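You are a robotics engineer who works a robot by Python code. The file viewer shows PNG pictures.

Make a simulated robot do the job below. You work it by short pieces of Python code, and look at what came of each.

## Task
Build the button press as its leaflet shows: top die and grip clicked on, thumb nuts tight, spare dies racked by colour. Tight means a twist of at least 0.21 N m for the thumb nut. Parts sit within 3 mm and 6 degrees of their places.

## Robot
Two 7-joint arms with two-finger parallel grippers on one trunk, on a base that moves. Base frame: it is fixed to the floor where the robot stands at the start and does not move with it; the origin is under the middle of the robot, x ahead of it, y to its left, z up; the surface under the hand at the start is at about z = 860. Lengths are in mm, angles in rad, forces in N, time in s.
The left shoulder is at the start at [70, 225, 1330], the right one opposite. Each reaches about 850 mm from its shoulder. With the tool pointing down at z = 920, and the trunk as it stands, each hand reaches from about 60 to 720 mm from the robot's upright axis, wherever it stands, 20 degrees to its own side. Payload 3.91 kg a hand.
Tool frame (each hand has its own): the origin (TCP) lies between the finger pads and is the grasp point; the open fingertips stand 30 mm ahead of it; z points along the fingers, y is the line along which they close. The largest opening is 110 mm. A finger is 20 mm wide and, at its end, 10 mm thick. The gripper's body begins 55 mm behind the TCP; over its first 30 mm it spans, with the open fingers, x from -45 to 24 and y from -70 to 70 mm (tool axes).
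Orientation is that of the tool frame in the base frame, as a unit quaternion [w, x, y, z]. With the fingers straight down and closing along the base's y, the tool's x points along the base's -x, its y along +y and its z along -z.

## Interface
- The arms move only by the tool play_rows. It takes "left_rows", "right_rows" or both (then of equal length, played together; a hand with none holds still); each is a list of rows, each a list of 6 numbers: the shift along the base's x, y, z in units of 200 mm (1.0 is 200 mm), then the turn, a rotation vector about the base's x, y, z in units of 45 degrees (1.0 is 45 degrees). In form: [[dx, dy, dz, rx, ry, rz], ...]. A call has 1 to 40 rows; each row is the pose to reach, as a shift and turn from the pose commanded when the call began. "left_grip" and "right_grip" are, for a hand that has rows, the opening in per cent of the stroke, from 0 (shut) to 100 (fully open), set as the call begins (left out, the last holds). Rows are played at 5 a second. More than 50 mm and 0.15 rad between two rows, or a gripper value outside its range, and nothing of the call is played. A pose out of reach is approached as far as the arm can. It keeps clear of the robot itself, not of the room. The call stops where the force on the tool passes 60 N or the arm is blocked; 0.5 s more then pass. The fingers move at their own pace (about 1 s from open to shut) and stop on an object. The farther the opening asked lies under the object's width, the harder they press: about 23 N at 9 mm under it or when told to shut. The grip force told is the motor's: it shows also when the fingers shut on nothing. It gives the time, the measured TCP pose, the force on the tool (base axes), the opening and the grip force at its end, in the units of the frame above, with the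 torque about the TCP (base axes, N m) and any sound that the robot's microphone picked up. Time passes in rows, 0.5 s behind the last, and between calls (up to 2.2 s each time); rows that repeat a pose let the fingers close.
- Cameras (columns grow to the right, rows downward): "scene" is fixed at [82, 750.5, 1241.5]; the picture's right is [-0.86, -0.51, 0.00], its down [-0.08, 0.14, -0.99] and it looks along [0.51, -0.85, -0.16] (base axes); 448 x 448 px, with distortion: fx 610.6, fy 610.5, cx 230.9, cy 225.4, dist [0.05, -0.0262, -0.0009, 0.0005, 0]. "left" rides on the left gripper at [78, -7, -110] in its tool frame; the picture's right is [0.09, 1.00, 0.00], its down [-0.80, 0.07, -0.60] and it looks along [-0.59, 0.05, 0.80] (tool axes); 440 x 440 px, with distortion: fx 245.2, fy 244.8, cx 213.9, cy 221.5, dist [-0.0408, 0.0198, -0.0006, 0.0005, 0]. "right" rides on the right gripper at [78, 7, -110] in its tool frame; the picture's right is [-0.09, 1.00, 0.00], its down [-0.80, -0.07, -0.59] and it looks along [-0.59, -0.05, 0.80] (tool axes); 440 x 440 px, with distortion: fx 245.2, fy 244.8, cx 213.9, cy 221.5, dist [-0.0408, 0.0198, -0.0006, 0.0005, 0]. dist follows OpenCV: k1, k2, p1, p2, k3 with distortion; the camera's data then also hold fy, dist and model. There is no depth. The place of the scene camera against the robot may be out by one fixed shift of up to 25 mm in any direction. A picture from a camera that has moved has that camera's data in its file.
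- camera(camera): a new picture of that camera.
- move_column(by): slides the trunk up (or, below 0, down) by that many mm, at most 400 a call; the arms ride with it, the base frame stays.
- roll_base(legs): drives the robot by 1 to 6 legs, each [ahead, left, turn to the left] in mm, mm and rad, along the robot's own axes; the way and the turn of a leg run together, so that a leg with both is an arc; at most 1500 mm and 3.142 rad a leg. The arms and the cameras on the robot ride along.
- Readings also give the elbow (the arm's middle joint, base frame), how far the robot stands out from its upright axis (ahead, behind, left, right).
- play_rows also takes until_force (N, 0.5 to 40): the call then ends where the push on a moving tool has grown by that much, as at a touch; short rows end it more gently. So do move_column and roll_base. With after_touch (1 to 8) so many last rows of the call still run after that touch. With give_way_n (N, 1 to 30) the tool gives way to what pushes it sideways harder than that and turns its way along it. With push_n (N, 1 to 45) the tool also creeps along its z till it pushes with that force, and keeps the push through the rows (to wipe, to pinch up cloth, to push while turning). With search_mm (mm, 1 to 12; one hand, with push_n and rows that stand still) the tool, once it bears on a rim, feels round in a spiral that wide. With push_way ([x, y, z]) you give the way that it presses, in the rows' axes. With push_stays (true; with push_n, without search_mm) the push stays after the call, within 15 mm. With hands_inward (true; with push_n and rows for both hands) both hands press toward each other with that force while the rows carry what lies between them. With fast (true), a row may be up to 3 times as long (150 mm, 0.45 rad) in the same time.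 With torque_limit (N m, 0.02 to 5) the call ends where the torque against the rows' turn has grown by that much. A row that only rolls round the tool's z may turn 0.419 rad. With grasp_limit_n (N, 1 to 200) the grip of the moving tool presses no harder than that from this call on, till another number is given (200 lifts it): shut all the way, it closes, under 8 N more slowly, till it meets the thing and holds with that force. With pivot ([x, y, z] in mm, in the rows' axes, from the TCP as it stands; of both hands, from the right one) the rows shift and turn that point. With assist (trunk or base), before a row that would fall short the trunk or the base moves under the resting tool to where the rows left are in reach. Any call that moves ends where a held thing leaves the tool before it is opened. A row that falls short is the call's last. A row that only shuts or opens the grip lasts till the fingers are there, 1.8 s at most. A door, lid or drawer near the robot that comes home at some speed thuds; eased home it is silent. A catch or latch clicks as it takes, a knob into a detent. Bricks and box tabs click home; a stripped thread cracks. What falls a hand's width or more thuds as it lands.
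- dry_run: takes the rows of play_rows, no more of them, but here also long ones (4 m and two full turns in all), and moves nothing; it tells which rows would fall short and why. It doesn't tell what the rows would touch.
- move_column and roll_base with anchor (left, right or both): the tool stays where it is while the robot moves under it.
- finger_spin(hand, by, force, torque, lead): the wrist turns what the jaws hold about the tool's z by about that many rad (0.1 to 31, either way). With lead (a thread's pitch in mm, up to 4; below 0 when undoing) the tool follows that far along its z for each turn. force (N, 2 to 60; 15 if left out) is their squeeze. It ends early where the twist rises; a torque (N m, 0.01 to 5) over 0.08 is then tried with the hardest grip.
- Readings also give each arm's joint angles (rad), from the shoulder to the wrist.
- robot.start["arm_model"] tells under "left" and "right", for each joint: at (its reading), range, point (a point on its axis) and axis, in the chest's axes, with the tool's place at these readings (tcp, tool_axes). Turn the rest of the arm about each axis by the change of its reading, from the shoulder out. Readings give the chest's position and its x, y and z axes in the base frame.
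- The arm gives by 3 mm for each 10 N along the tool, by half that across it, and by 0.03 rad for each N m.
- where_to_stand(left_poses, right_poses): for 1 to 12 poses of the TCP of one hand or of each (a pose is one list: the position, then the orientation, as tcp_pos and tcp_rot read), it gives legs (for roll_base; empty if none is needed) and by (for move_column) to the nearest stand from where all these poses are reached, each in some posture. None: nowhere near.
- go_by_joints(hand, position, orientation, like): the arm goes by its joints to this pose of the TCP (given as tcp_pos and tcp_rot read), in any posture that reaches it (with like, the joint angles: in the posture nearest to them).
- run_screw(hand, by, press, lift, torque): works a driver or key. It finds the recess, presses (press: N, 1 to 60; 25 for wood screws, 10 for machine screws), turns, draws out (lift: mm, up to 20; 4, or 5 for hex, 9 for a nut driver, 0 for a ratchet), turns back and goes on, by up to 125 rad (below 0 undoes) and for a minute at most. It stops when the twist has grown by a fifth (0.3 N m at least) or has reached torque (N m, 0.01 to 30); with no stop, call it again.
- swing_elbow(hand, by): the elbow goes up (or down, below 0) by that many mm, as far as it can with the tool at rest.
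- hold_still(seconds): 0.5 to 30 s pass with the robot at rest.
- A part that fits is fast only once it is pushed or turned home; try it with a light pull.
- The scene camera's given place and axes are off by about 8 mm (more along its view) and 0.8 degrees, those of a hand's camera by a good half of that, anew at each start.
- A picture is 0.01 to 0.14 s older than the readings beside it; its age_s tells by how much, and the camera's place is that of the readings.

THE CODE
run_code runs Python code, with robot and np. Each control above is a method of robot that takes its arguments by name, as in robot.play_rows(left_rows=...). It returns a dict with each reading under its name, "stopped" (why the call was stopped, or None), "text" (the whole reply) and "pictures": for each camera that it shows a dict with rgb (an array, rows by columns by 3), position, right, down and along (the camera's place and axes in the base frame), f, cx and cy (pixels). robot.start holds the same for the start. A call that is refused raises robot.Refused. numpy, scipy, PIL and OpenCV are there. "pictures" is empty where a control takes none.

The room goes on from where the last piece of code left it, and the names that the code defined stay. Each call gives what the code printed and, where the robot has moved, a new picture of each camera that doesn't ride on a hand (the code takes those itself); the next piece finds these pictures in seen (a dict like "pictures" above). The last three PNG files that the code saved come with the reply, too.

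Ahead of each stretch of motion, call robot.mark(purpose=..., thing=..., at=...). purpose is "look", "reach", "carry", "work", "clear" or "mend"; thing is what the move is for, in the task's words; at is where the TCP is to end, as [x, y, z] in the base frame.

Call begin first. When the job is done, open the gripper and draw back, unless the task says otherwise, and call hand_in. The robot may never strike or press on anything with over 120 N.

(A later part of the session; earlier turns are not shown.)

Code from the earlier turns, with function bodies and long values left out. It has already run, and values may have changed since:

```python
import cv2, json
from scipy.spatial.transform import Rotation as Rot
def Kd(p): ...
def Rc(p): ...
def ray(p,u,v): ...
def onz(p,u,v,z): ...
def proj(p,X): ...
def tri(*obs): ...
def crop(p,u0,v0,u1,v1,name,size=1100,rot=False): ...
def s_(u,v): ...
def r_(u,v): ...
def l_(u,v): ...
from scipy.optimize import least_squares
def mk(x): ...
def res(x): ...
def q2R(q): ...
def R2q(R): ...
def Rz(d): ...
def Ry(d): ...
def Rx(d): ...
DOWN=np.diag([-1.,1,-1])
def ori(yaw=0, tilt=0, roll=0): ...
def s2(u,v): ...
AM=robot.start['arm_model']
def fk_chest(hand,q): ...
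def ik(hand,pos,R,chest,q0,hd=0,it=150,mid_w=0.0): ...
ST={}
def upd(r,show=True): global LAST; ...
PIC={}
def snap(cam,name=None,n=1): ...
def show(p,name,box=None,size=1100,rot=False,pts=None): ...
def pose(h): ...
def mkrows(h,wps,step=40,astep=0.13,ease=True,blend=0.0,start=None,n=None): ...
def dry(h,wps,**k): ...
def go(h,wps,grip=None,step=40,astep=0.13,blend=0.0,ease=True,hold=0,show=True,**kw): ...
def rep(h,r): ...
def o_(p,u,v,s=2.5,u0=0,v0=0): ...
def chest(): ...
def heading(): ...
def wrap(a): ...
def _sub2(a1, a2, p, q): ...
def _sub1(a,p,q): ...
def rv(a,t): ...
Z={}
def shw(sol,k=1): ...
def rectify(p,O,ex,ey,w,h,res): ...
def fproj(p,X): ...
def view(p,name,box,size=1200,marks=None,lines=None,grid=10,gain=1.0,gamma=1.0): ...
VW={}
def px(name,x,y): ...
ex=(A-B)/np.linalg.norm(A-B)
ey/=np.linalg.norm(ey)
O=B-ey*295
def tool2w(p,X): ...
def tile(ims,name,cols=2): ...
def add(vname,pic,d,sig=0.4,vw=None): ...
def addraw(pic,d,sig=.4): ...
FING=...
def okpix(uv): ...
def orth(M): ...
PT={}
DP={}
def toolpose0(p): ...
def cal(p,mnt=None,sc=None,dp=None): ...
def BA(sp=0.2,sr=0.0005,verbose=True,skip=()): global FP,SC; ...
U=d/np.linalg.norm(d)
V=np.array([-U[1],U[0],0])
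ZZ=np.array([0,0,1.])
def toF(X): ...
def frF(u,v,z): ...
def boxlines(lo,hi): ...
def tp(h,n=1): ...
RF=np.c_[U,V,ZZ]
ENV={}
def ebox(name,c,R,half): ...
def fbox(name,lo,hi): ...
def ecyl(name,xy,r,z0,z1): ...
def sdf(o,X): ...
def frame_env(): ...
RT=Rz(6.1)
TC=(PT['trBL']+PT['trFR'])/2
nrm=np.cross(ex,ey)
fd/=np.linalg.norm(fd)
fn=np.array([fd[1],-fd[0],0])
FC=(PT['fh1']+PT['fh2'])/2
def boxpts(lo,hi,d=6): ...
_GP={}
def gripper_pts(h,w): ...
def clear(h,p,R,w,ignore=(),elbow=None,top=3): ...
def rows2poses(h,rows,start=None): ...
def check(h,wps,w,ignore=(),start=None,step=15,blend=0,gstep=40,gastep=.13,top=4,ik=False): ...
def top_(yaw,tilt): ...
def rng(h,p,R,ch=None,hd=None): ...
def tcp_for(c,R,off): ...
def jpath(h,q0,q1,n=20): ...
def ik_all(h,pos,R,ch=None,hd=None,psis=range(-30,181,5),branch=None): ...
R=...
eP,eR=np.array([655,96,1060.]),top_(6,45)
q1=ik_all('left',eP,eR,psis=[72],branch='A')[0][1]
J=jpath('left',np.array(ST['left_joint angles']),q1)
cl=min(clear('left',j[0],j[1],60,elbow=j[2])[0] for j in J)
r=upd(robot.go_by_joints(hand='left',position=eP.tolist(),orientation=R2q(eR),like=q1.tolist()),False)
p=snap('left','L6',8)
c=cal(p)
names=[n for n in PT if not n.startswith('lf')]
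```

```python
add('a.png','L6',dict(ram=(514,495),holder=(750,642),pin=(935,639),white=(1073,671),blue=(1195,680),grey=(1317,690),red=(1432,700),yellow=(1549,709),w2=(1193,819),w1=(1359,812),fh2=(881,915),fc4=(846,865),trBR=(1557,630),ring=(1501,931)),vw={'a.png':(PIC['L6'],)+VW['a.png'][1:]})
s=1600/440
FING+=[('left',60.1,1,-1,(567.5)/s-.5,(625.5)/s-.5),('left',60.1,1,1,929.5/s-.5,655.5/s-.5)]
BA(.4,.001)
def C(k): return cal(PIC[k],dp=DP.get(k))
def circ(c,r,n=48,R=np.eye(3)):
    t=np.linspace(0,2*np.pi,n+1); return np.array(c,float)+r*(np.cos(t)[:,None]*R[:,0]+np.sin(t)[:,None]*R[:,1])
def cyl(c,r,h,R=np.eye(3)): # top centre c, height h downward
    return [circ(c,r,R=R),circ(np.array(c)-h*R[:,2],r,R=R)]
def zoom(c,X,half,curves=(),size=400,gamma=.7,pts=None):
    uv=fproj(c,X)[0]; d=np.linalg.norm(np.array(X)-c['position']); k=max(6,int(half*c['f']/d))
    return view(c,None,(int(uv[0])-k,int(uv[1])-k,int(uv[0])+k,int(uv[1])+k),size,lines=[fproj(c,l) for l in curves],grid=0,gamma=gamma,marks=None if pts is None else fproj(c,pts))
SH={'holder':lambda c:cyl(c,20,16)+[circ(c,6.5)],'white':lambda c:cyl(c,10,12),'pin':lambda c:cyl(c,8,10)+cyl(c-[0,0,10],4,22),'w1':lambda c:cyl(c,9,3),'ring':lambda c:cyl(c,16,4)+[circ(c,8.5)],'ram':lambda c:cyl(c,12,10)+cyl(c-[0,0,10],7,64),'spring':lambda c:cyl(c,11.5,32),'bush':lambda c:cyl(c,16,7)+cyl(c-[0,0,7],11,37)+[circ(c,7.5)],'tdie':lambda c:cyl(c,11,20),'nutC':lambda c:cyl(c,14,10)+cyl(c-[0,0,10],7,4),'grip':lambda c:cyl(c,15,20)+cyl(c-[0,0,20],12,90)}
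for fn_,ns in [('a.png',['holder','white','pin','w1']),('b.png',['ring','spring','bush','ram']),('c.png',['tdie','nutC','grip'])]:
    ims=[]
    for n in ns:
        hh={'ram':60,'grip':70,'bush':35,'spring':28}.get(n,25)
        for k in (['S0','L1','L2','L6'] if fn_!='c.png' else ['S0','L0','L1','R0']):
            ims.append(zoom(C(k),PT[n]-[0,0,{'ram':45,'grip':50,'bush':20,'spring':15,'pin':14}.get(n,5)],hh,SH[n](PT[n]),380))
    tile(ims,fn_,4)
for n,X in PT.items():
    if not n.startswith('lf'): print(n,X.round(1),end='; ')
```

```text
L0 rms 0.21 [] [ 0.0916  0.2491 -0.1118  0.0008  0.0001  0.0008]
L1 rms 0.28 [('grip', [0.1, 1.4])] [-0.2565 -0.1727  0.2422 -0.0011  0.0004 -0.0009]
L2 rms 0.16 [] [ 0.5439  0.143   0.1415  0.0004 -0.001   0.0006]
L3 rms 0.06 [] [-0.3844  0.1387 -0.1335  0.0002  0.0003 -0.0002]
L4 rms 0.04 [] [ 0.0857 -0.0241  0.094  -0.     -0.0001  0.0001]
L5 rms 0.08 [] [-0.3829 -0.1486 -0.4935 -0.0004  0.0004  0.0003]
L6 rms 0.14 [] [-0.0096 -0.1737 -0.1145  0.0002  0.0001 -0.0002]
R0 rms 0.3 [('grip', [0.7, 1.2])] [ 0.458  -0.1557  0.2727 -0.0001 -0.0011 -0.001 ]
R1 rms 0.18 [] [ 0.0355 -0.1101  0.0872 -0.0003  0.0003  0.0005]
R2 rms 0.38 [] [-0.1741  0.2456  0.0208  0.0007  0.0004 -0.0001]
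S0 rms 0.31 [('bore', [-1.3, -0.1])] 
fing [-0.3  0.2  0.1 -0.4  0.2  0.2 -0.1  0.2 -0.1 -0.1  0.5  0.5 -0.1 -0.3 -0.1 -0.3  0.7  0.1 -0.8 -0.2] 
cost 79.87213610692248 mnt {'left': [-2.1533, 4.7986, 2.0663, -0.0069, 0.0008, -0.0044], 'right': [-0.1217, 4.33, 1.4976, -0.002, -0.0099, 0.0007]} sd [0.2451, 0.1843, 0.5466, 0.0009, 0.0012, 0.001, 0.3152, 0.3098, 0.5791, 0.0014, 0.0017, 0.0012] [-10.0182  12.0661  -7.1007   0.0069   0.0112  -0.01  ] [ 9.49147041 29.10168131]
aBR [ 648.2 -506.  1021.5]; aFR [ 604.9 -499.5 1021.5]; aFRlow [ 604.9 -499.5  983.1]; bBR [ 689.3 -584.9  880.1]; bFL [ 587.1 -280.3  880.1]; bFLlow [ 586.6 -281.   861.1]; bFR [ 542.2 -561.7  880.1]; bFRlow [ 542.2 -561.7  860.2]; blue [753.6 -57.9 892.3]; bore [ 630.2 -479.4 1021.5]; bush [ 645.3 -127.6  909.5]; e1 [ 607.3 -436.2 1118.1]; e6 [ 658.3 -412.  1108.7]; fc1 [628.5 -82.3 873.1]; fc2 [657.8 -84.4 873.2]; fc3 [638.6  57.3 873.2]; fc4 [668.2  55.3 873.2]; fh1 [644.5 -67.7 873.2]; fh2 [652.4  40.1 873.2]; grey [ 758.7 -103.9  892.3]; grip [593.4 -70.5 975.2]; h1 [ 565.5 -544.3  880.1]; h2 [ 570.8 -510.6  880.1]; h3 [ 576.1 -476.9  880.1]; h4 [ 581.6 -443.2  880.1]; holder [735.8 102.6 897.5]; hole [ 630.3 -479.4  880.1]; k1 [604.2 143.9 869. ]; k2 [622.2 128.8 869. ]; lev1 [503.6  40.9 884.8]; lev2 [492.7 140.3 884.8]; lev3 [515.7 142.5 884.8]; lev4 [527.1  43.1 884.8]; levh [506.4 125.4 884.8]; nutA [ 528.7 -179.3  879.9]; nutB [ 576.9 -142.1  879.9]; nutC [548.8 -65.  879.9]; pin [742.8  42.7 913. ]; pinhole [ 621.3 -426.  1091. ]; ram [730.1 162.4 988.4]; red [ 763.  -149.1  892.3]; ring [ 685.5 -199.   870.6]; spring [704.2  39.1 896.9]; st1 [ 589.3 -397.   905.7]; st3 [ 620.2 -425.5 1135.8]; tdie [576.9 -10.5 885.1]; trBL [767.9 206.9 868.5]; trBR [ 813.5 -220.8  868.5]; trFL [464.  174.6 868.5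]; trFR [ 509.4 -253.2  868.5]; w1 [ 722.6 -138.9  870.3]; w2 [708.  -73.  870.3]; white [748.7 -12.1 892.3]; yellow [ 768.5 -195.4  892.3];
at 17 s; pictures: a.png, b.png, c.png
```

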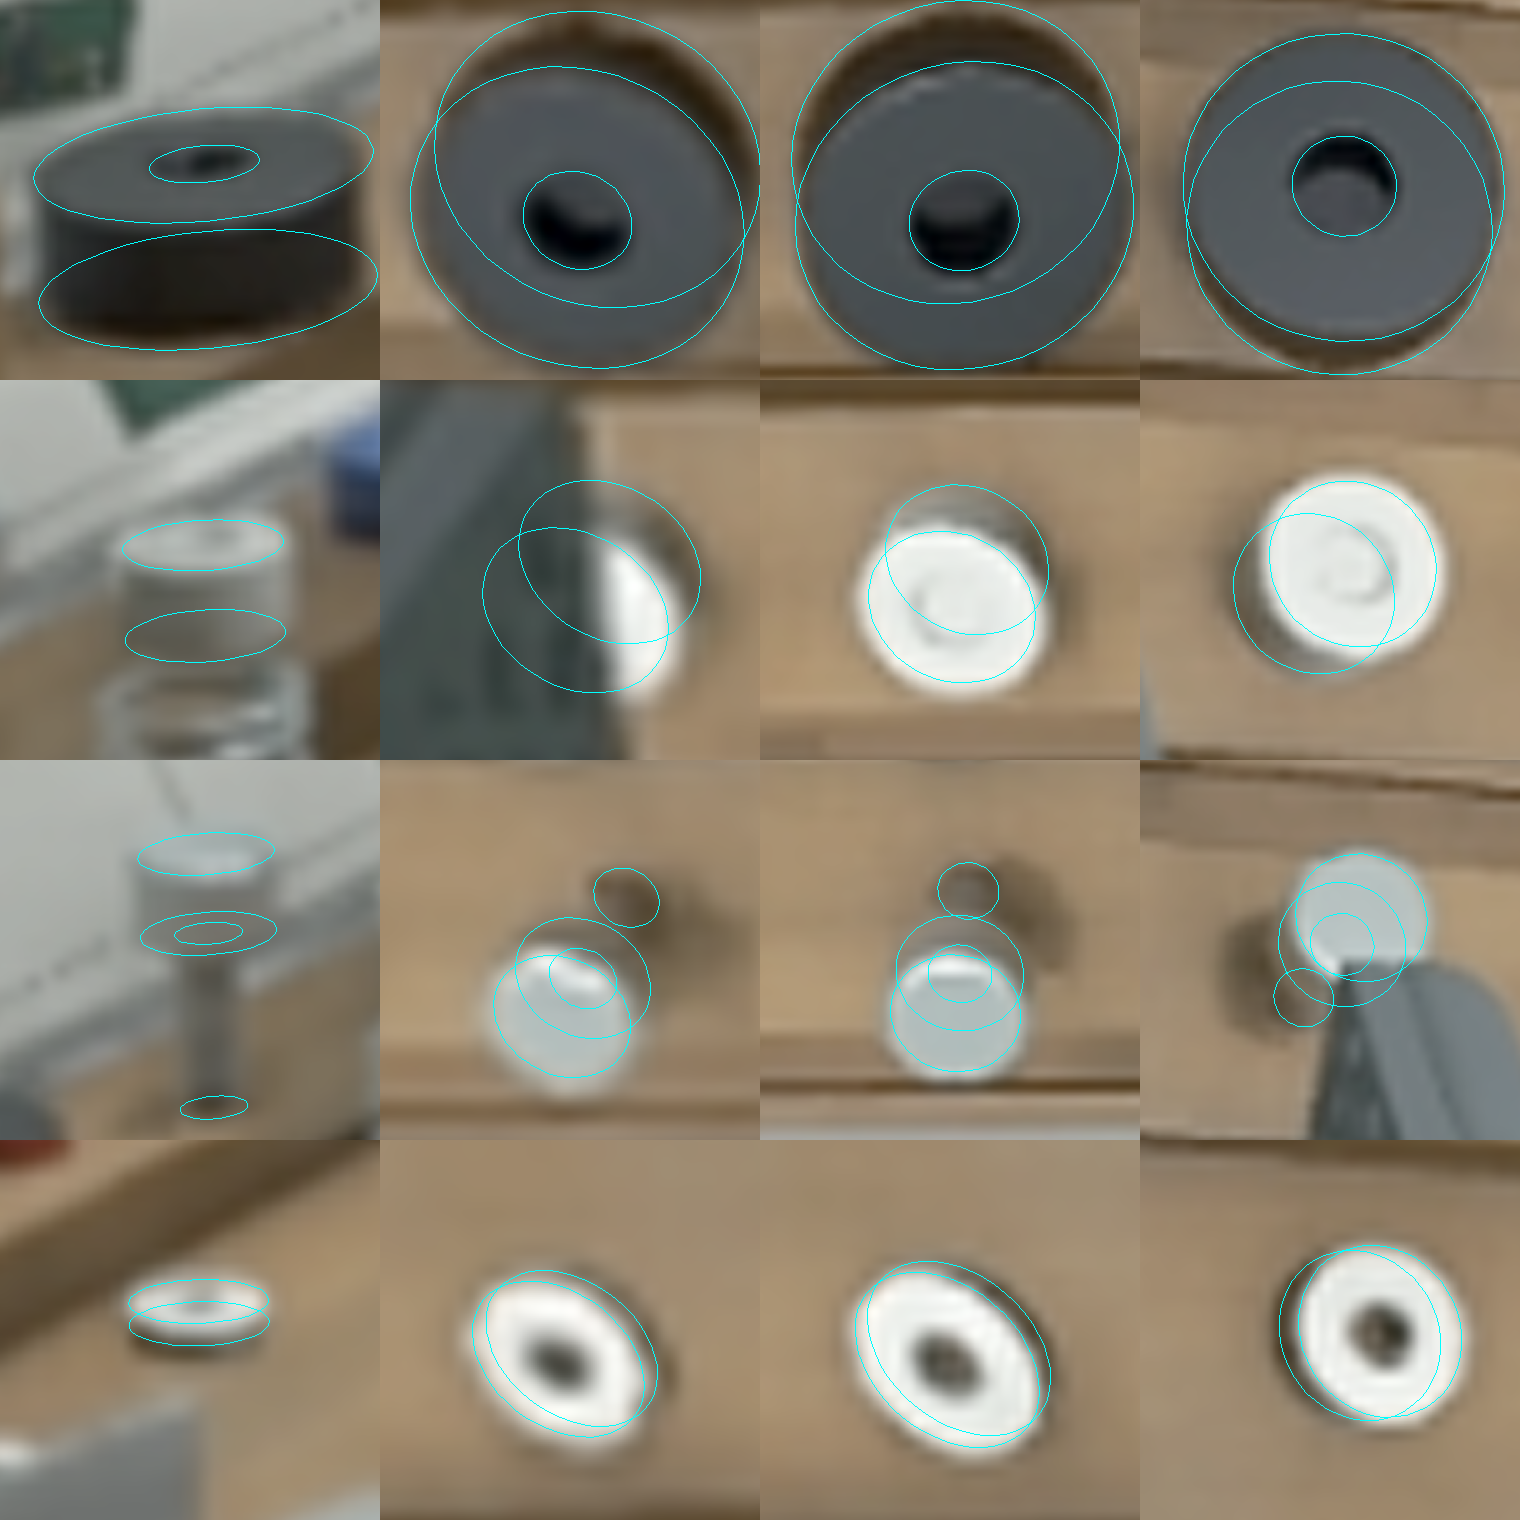

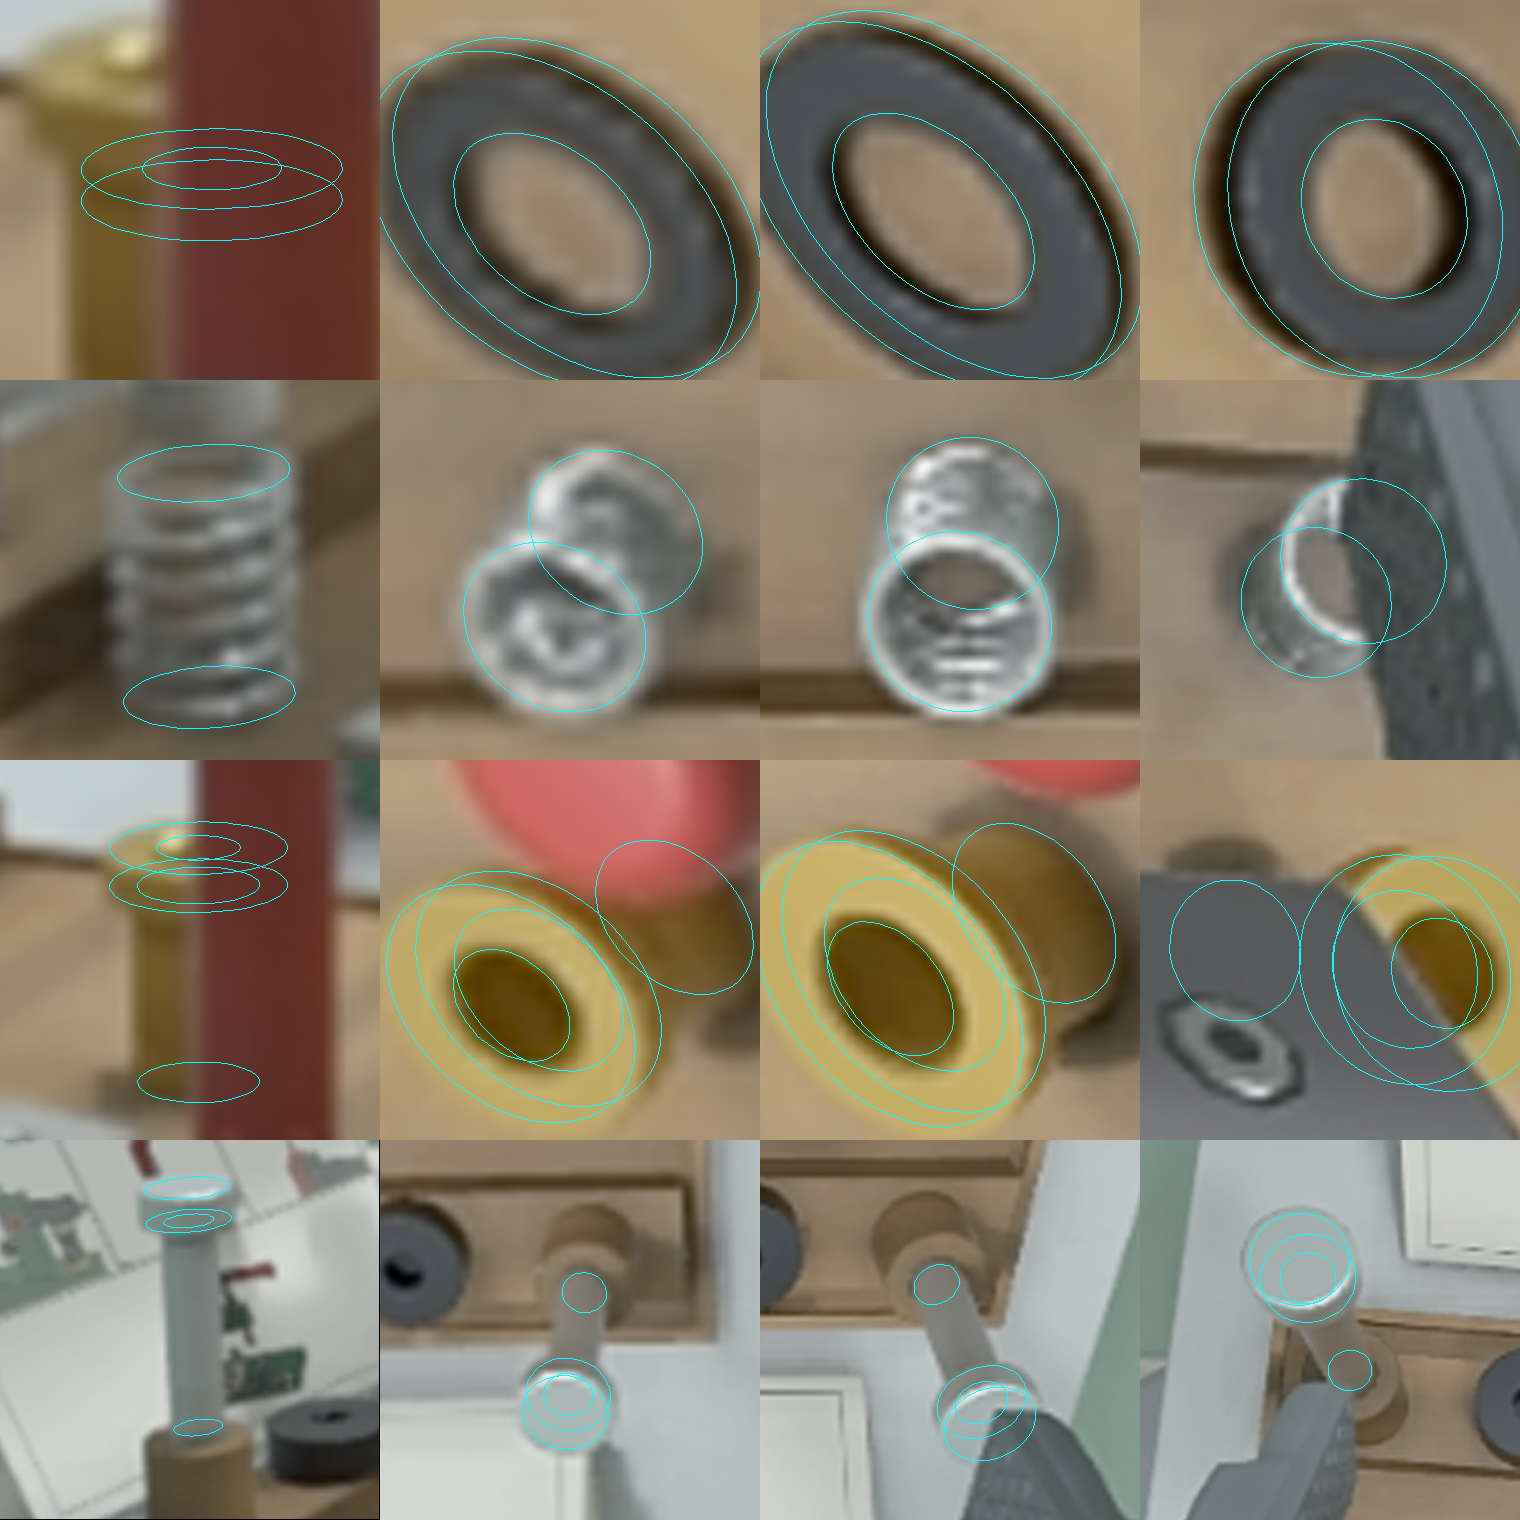

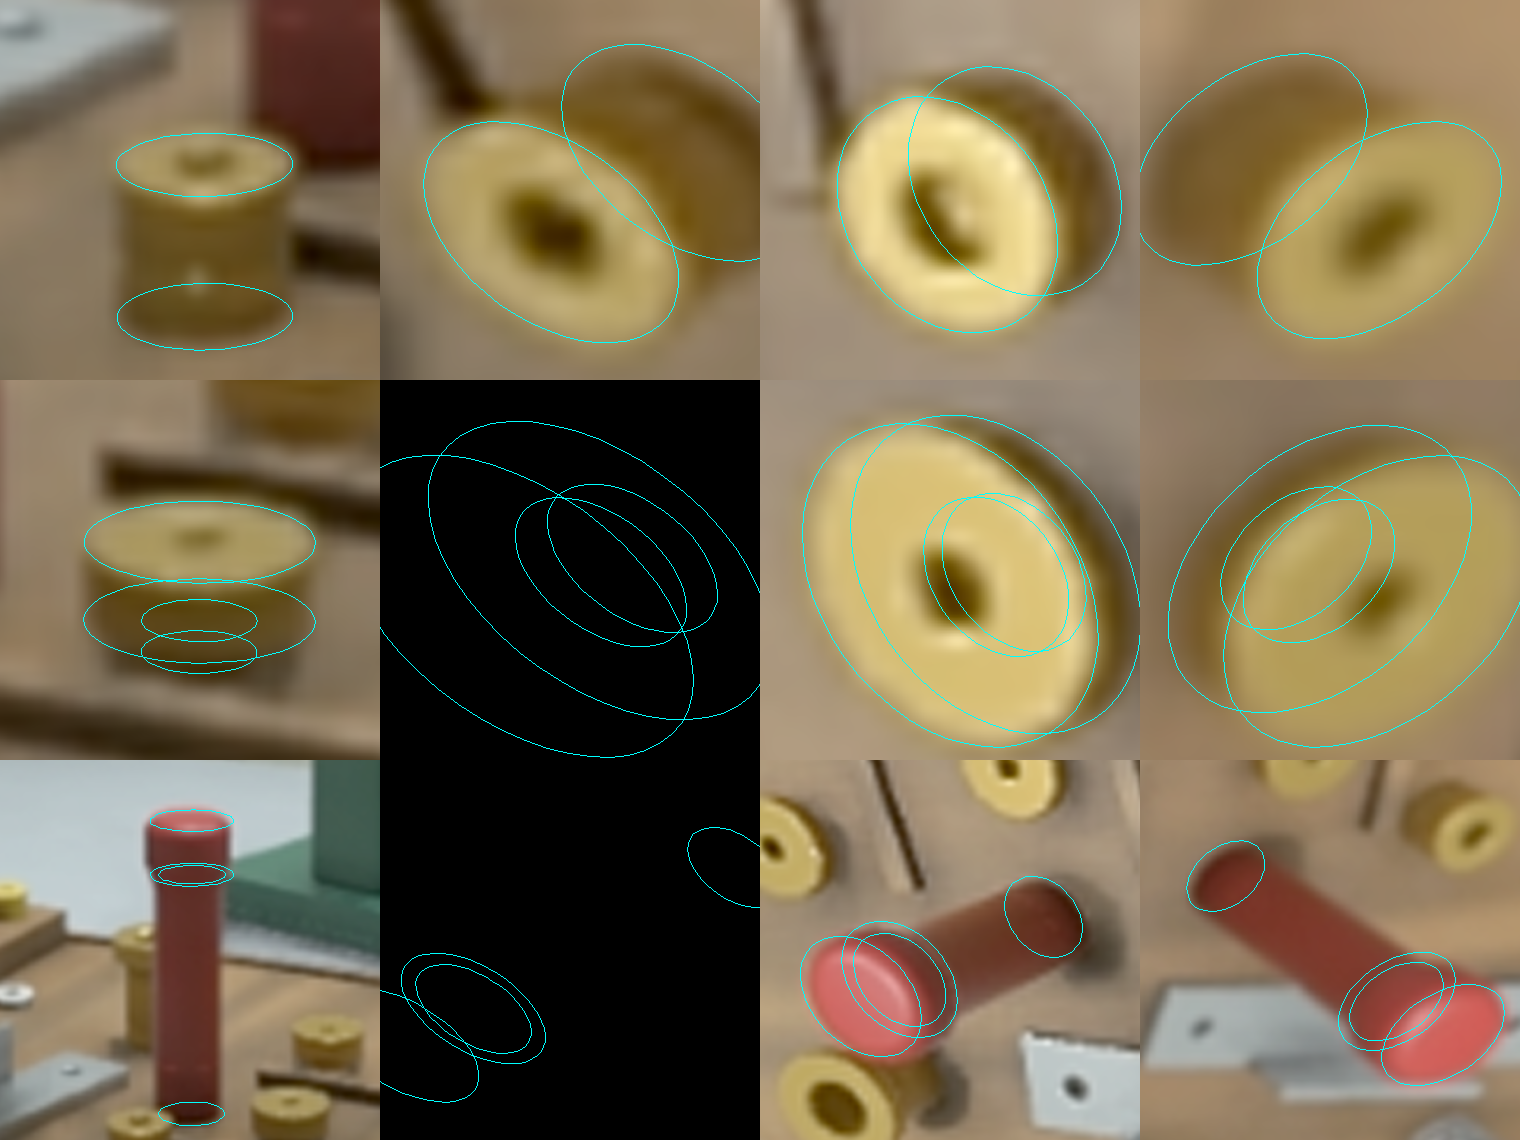

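```python
F0=PT['hole'].copy();frame_env()
_PC={}
def pose(h):
    key=(h,ST['t'])
    if key not in _PC:
        p=dict(robot.camera(camera=h)['pictures'][h]);p['cam']=h;t,R=toolpose0(p)
        t2,R2=np.array(ST[h+'_tcp_pos'],float),q2R(ST[h+'_tcp_rot'])
        _PC[key]=(t*.75+t2*.25,orth(R*.75+R2*.25))
    t,R=_PC[key];return t.copy(),R.copy()
def grip(h,w,show=True,**kw):
    r=robot.play_rows(**{h+'_rows':[[0]*6],h+'_grip':float(np.clip(w/110*100,0,100))},**kw);upd(r,False)
    if show: rep(h,r)
    return r
def look(h,name=None,n=4):
    p=snap(h,name,n); c=cal(p); return c
def mark(pu,th,at): robot.mark(purpose=pu,thing=th,at=[float(round(v,1)) for v in at])
Rg=top_(5,52);g=tcp_for(PT['holder']+[0,0,.5],Rg,[0,0,20])
w=[(g+[-12,-1,35],Rg),(g,Rg)]
check('left',w,52,['holder'],blend=.6)
mark('reach','die holder',g)
go('left',w,grip=52,blend=.6,step=35)
print('err',pose('left')[0]-g)
c=look('left');view(c,'a.png',(110,100,330,270),900,lines=[fproj(c,l) for l in SH['holder'](PT['holder'])])
```

```text
clear [(2.9, 'finger', 'rail', [720.0, 101.0, 910.0]), (3.6, 'finger', 'post', [720.0, 101.0, 910.0]), (5.5, 'finger', 'ram', [720.0, 101.0, 910.0]), (16.1, 'finger', 'pin', [713.0, 101.0, 931.0])]
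t=18.8 stop=None left p=[719.25623319  99.87460271 909.97643418] z=[ 0.785  0.067 -0.617] x=[0.614 0.056 0.787] F=[0.1, -0.3, 1.2] M=[0.03, -0.01, -0.01] w=52.0 gf=0.1 q=[-0.11, 0.88, -0.15, 1.56, -0.26, -0.38, -2.14]
  >> left joints allow a turn about the tool's z of: [1.222, -3.491]
err [-0.81638123 -1.35920856 -0.29784311]
at 19 s; pictures: scene, a.png
```

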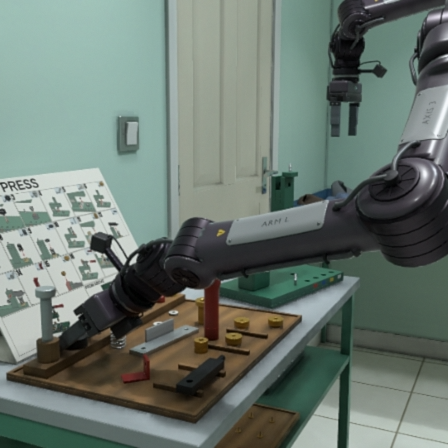

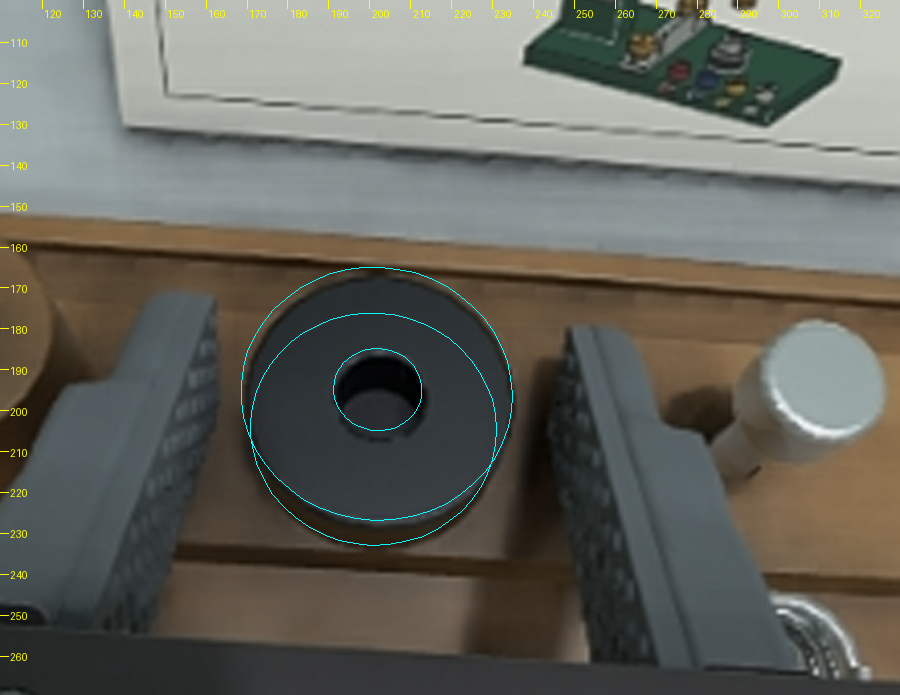

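```python
print(ST['left_elbow'],ST['chest position'])
grip('left',0)
cg=look('left','g_holder')
mark('carry','die holder',frF(0,0,28))
p,R=pose('left')
go('left',[(p+[0,0,30],None)],step=20)
c=look('left')
Hc=c['tcp']+c['R']@np.array([0,0,20.]);
tile([view(cg,None,(130,130,290,270),700,lines=[fproj(cg,l) for l in SH['holder'](PT['holder'])],gamma=.7),view(c,None,(130,130,290,270),700,lines=[fproj(c,l) for l in SH['holder'](Hc)],gamma=.7)],'a.png')
sc=cal(snap('scene',None,4));zoom(sc,Hc,45,SH['holder'](Hc),700).save('b.png')
```

```text
[227.2, 114.8, 1136.6] [159.6, -342.6, 1330.9]
t=19.8 stop=None left p=[719.50853337 100.50644113 910.28997024] z=[ 0.785  0.073 -0.615] x=[0.612 0.054 0.789] F=[-1.4, 1.2, 2.7] M=[-0.09, -0.01, 0.0] w=39.5 gf=23.0 q=[-0.11, 0.88, -0.15, 1.56, -0.25, -0.39, -2.14]
  >> left joints allow a turn about the tool's z of: [1.222, -3.491]
t=20.7 stop=None left p=[718.97726988  98.89514073 939.53833397] z=[ 0.783  0.07  -0.618] x=[0.616 0.052 0.786] F=[-0.8, 0.0, -1.9] M=[0.01, 0.06, 0.01] w=39.5 gf=22.9 q=[-0.13, 0.93, -0.1, 1.63, -0.31, -0.43, -2.08]
  >> left joints allow a turn about the tool's z of: [1.222, -3.491]
at 21 s; pictures: scene, a.png, b.png
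```

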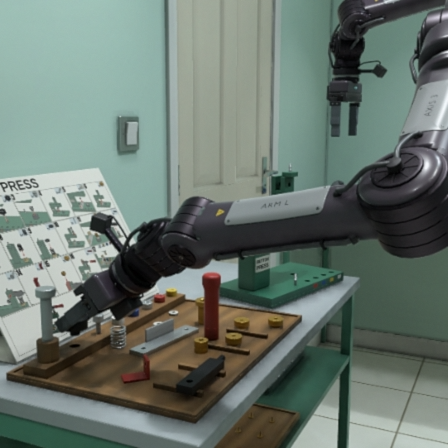

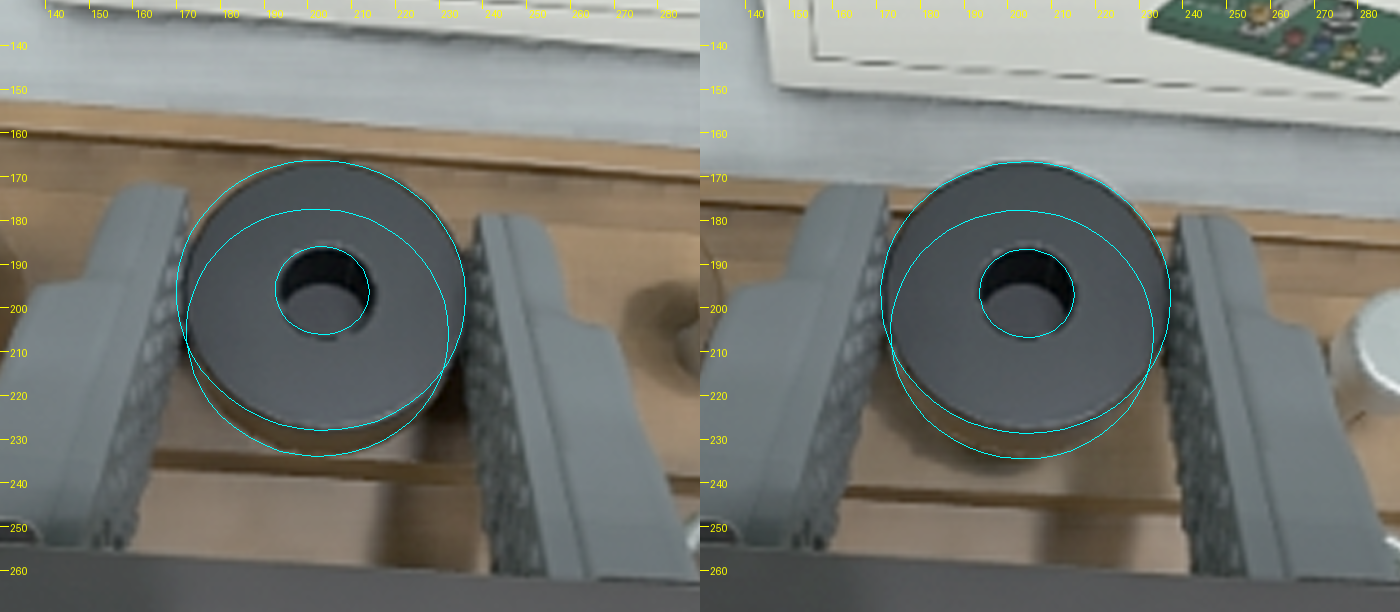

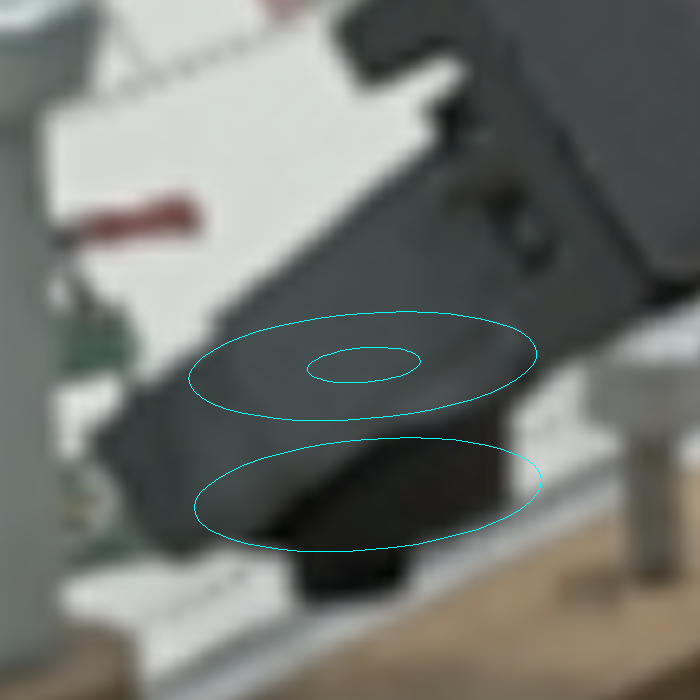

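```python
from scipy.ndimage import map_coordinates, gaussian_filter
def seg(a,b,n=12): return np.linspace(a,b,n)
def hand_mask(c,w,extra=()):
    """pixels hidden by the own gripper (and held things given as world point sets)"""
    m=np.zeros((440,440),np.uint8); a=w/2
    sets=[boxpts((-11,a-1,-55),(11,a+17,31),30),boxpts((-11,-a-17,-55),(11,-a+1,31),30)]
    sets=[tool2w(c,s) for s in sets]+list(extra)
    for s in sets: cv2.fillConvexPoly(m,cv2.convexHull(fproj(c,s).astype(np.int32)),1)
    ln=[(0,245),(440,270)] if c['cam']=='left' else [(0,270),(440,245)]
    cv2.fillPoly(m,[np.array(ln+[(440,440),(0,440)],np.int32)],1)
    return cv2.dilate(m,np.ones((5,5),np.uint8))
def hidden(c,X,names):
    o=c['position']; hid=np.zeros(len(X),bool); ts=np.linspace(0,1,60)[:,None,None]
    d=o-X; d/=np.linalg.norm(d,axis=1)[:,None]; Pts=(X+d*2+ts*(o-X-d*2)).reshape(-1,3)
    for n in names:
        if n in ENV: hid|=(sdf(ENV[n],Pts).reshape(60,-1)<-.3).any(0)
    return hid
def find_edges(c,curves,mask=None,rad=3.,occl=(),thr=5):
    img=gaussian_filter(np.sqrt(c['rgb'].astype(float)*255),(.6,.6,0)); out=[]; H,W=img.shape[:2]
    ss=np.arange(-rad-1,rad+1.01,.25)
    for ci,cv_ in enumerate(curves):
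        uv=fproj(c,cv_); t=np.gradient(uv,axis=0); t/=np.linalg.norm(t,axis=1)[:,None]+1e-9; nn=np.c_[-t[:,1],t[:,0]]
        hid=hidden(c,cv_,occl) if occl else np.zeros(len(cv_),bool); dep=(cv_-c['position'])@c['along']
        for i in range(len(cv_)):
            u,v=uv[i]
            if hid[i] or dep[i]<20 or not(5<u<W-6 and 5<v<H-6) or (mask is not None and mask[int(v),int(u)]): continue
            pr=np.stack([map_coordinates(img[...,k],[v+ss*nn[i,1],u+ss*nn[i,0]],order=1) for k in range(3)],1)
            g=np.linalg.norm(pr[4:]-pr[:-4],axis=1); sm=ss[2:-2]; j=np.argmax(g*np.exp(-.5*(sm/(rad*1.2))**2))
            while 0<j<len(g)-1 and max(g[j-1],g[j+1])>g[j]: j+=1 if g[j+1]>g[j-1] else -1
            if j in(0,len(g)-1) or g[j]<thr*1.7: continue
            a=max(0,j-4);b=min(len(g),j+5);wt=np.maximum(g[a:b]-.6*g[j],0);s0=(wt@sm[a:b])/wt.sum()
            out.append((ci,i,uv[i]+s0*nn[i],nn[i]))
    return out
def fit(model,x0,sig,cams,masks=None,rad=(3,2,1.5),occl=(),es=.35,verbose=True):
    """model(x)->list of curves (world); cams: list of calibrated pictures"""
    x0=np.array(x0,float);x=x0.copy();sig=np.array(sig,float)
    for r_ in rad:
        E=[find_edges(c,model(x),None if masks is None else masks[k],r_,occl) for k,c in enumerate(cams)]
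        def res(y):
            cv_=model(y);o=[]
            for c,e in zip(cams,E):
                if e: o.append(((fproj(c,[cv_[a][b] for a,b,_,_ in e])-[q[2] for q in e])*[q[3] for q in e]).sum(1)/es)
            return np.concatenate(o+[(y-x0)/sig*2])
        ft=least_squares(res,x,x_scale=sig,loss='cauchy',f_scale=2.);x=ft.x
    n=sum(len(e) for e in E)
    if verbose: print('fit n',n,'med',(np.median(np.abs(ft.fun[:n]))*es).round(2),'x',x.round(3),'sd',(2*np.sqrt(np.diag(np.linalg.inv(ft.jac.T@ft.jac)))).round(3))
    return x
FG=dict(rh=6.7,rd=7.4,rb=12.4)
def frame_curves(skip=()):
    D={'h%d'%(i+1):circ(frF(u,-54,0),FG['rh'],20) for i,u in enumerate([74,40,6,-28])}
    D['hole']=circ(frF(0,0,0),FG['rd'],24);D['bore']=circ(frF(0,0,142),FG['rb'],32)
    for n,a,b in [('eF',(-185,-75,0),(90,-75,0)),('eB',(-185,75,0),(90,75,0)),('eR',(95,-70,0),(95,70,0)),('aTF',(-120,-22,142),(20,-22,142)),('aTB',(-30,22,142),(20,22,142)),('aLF',(-120,-22,102),(20,-22,102)),('aTR',(24,-19,142),(24,19,142)),('aV',(24,-22,105),(24,-22,139))]:
        D[n]=seg(frF(*a),frF(*b),int(np.linalg.norm(np.subtract(a,b))/6)+3)
    return {k:v for k,v in D.items() if k not in skip}
FOCC=['arm','column','tower','earF','earB','shelf']
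def shiftcam(c,x):
    q=dict(c);R=Rot.from_rotvec(x[3:]).as_matrix();q['position']=c['tcp']+x[:3]+R@(c['position']-c['tcp']);q['tcp']=c['tcp']+x[:3];q['R']=R@c['R']
    for k in['right','down','along']: q[k]=R@c[k]
    return q
def locate(c,curves,mask,sp=1.,sr=.003,occl=FOCC):
    def model(x):
        Ri=Rot.from_rotvec(x[3:]).as_matrix(); return [(cv_-c['tcp']-x[:3])@Ri+c['tcp'] for cv_ in curves]
    x=fit(model,np.zeros(6),[sp]*3+[sr]*3,[c],[mask],occl=occl); return shiftcam(c,x)
ENV.pop('holder')
Rp=top_(-24,52);hov=tcp_for(frF(0,0,16+20),Rp,[0,0,20])
w=[([690,50,1030],None),([610,-130,1030],top_(-15,48)),([560,-330,985],top_(-30,48)),([560,-440,940],Rp),(hov,Rp)]
check('left',w,40,blend=1.2);dry('left',w,blend=1.2,step=45)
for p,R in w[1:]: print(rng('left',p,R))
```

```text
clear [(7.1, 'body', 'arm', [616.0, -473.0, 928.0]), (15.4, 'finger', 'st1', [566.0, -426.0, 946.0]), (18.3, 'finger', 'pin', [715.0, 93.0, 950.0]), (20.1, 'finger', 'ram', [715.0, 93.0, 950.0])]
17 every row is in reach
(-10, 100, 12, [-0.27, -0.04, 0.33, 2.29, -1.02, -1.02, -2.58], 0.22)
(-20, 120, 13, [0.01, 0.61, -0.88, 2.21, 0.1, -0.99, -2.65], 0.3)
(-20, 140, 14, [0.79, 0.34, -1.85, 1.84, 0.59, -1.14, -2.19], 0.67)
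(-20, 140, 15, [0.79, 0.25, -1.69, 1.63, 0.27, -1.06, -1.99], 0.65)
at 21 s; pictures: scene
```

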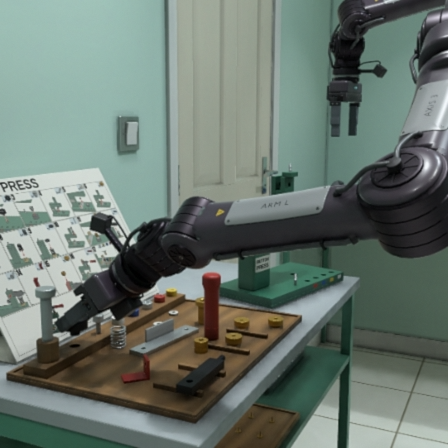

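```python
Rp=top_(-16,52);hov=tcp_for(frF(0,0,16+19),Rp,[0,0,20])
w=[([690,50,1030],None),([610,-130,1030],top_(-15,50)),([555,-330,990],top_(-28,50)),([555,-450,945],Rp),(hov,Rp)]
check('left',w,40,blend=1.2)
go('left',w,blend=1.2,step=45);print(ST['left_elbow'])
c=look('left','L7',6);Hc=tool2w(c,[0,0,20])[0]
m=hand_mask(c,40,[np.vstack(SH['holder'](Hc))])
FCV=list(frame_curves().values())
c2=locate(c,FCV,m)
Hc=tool2w(c2,[0,0,20])[0];print(toF(Hc))
view(c2,'a.png',(0,0,440,290),1600,lines=[fproj(c2,l) for l in FCV+SH['holder'](Hc)],grid=20,gamma=.7)
```

```text
clear [(14.9, 'body', 'arm', [615.0, -475.0, 927.0]), (18.4, 'finger', 'pin', [715.0, 93.0, 951.0]), (20.2, 'finger', 'ram', [715.0, 93.0, 951.0]), (21.0, 'finger', 'base', [615.0, -475.0, 927.0])]
t=25.1 stop=None left p=[ 616.00073072 -474.04919271  927.16929953] z=[ 0.755 -0.22  -0.618] x=[ 0.595 -0.167  0.786] F=[-0.4, 0.2, -2.0] M=[0.01, 0.03, 0.02] w=39.5 gf=22.9 q=[0.51, 0.12, -1.5, 1.56, 0.75, -1.05, -2.57]
  >> left joints allow a turn about the tool's z of: [2.967, -1.571]
[375.8, -100.9, 1069.5]
fit n 49 med 0.18 x [-0.76   1.372 -0.03   0.002  0.     0.002] sd [0.231 0.152 0.126 0.001 0.002 0.003]
[-2.07361233 -0.0509655  34.60935733]
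at 25 s; pictures: scene, a.png
```

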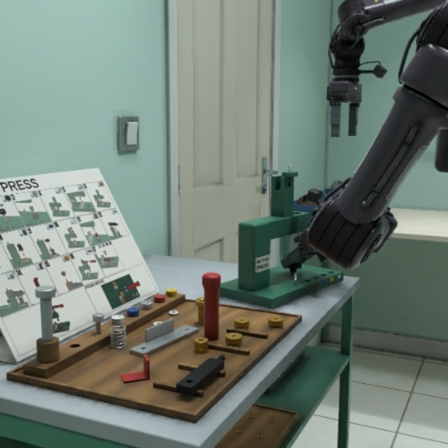

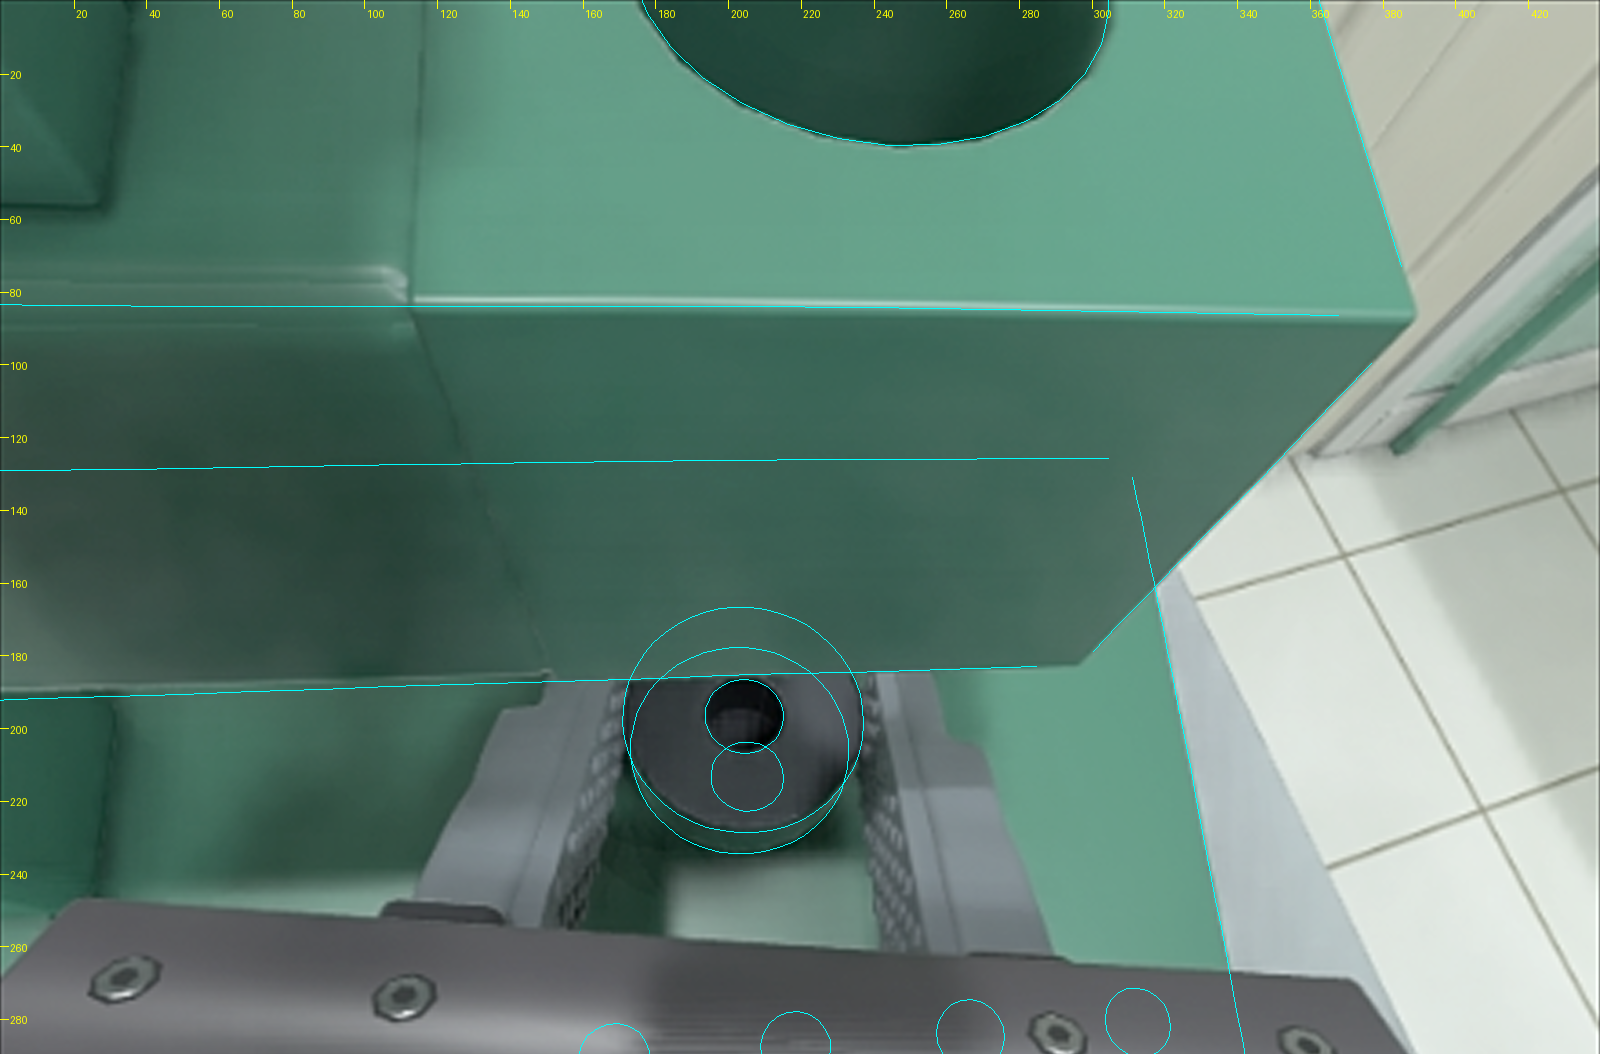

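```python
def rel(h,ds,grip=None,show=True,rots=None,**kw):
    rows=[[float(v) for v in np.r_[np.array(d,float)/200,np.zeros(3) if rots is None else np.array(rots[i])/(np.pi/4)]] for i,d in enumerate(ds)]
    a={h+'_rows':rows}
    if grip is not None: a[h+'_grip']=float(np.clip(grip/110*100,0,100))
    r=robot.play_rows(**a,**kw);upd(r,False)
    if show: rep(h,r)
    return r
def lower(h,corr,depth,first=3,step=2.5,f=6,rot=None,way=-ZZ,**kw):
    zs=[first*.6,first]+list(np.linspace(first,depth,max(1,int(np.ceil((depth-first)/step)))+1)[1:])
    return rel(h,[np.array(corr)+way*z for z in zs],until_force=f,rots=None if rot is None else [rot]*len(zs),**kw)
e=toF(Hc);lower('left',-e[0]*U-e[1]*V,e[2]-16+1.5)
c=look('left');Hc=tool2w(c,[0,0,20])[0];m=hand_mask(c,40,[np.vstack(SH['holder'](Hc))])
c2=locate(c,FCV,m);Hc=tool2w(c2,[0,0,20])[0];print(toF(Hc))
view(c2,'a.png',(0,0,440,290),1200,lines=[fproj(c2,l) for l in FCV+SH['holder'](Hc)],grid=20,gamma=.7)
```

```text
t=27.7 stop=stopped in row 9 (left hand): the force on the tool changed by as much as was asked; the commanded pose now lies on the row's line, as far along as the tool got left p=[ 614.73650021 -474.63878539  909.95448577] z=[ 0.757 -0.217 -0.617] x=[ 0.593 -0.17   0.787] F=[0.4, 0.6, -0.7] M=[0.07, 0.0, 0.02] w=39.5 gf=22.4 q=[0.49, 0.11, -1.52, 1.5, 0.74, -1.01, -2.55]
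  >> left joints allow a turn about the tool's z of: [2.967, -1.571]
  >> stopped in row 9 (left hand): the force on the tool changed by as much as was asked; the commanded pose now lies on the row's line, as far along as the tool got
fit n 32 med 0.1 x [-0.308 -0.697  0.119  0.001 -0.     0.   ] sd [0.469 0.641 0.891 0.001 0.003 0.002]
[ 0.0368945  -0.58610188 17.64706037]
at 28 s; pictures: scene, a.png
```

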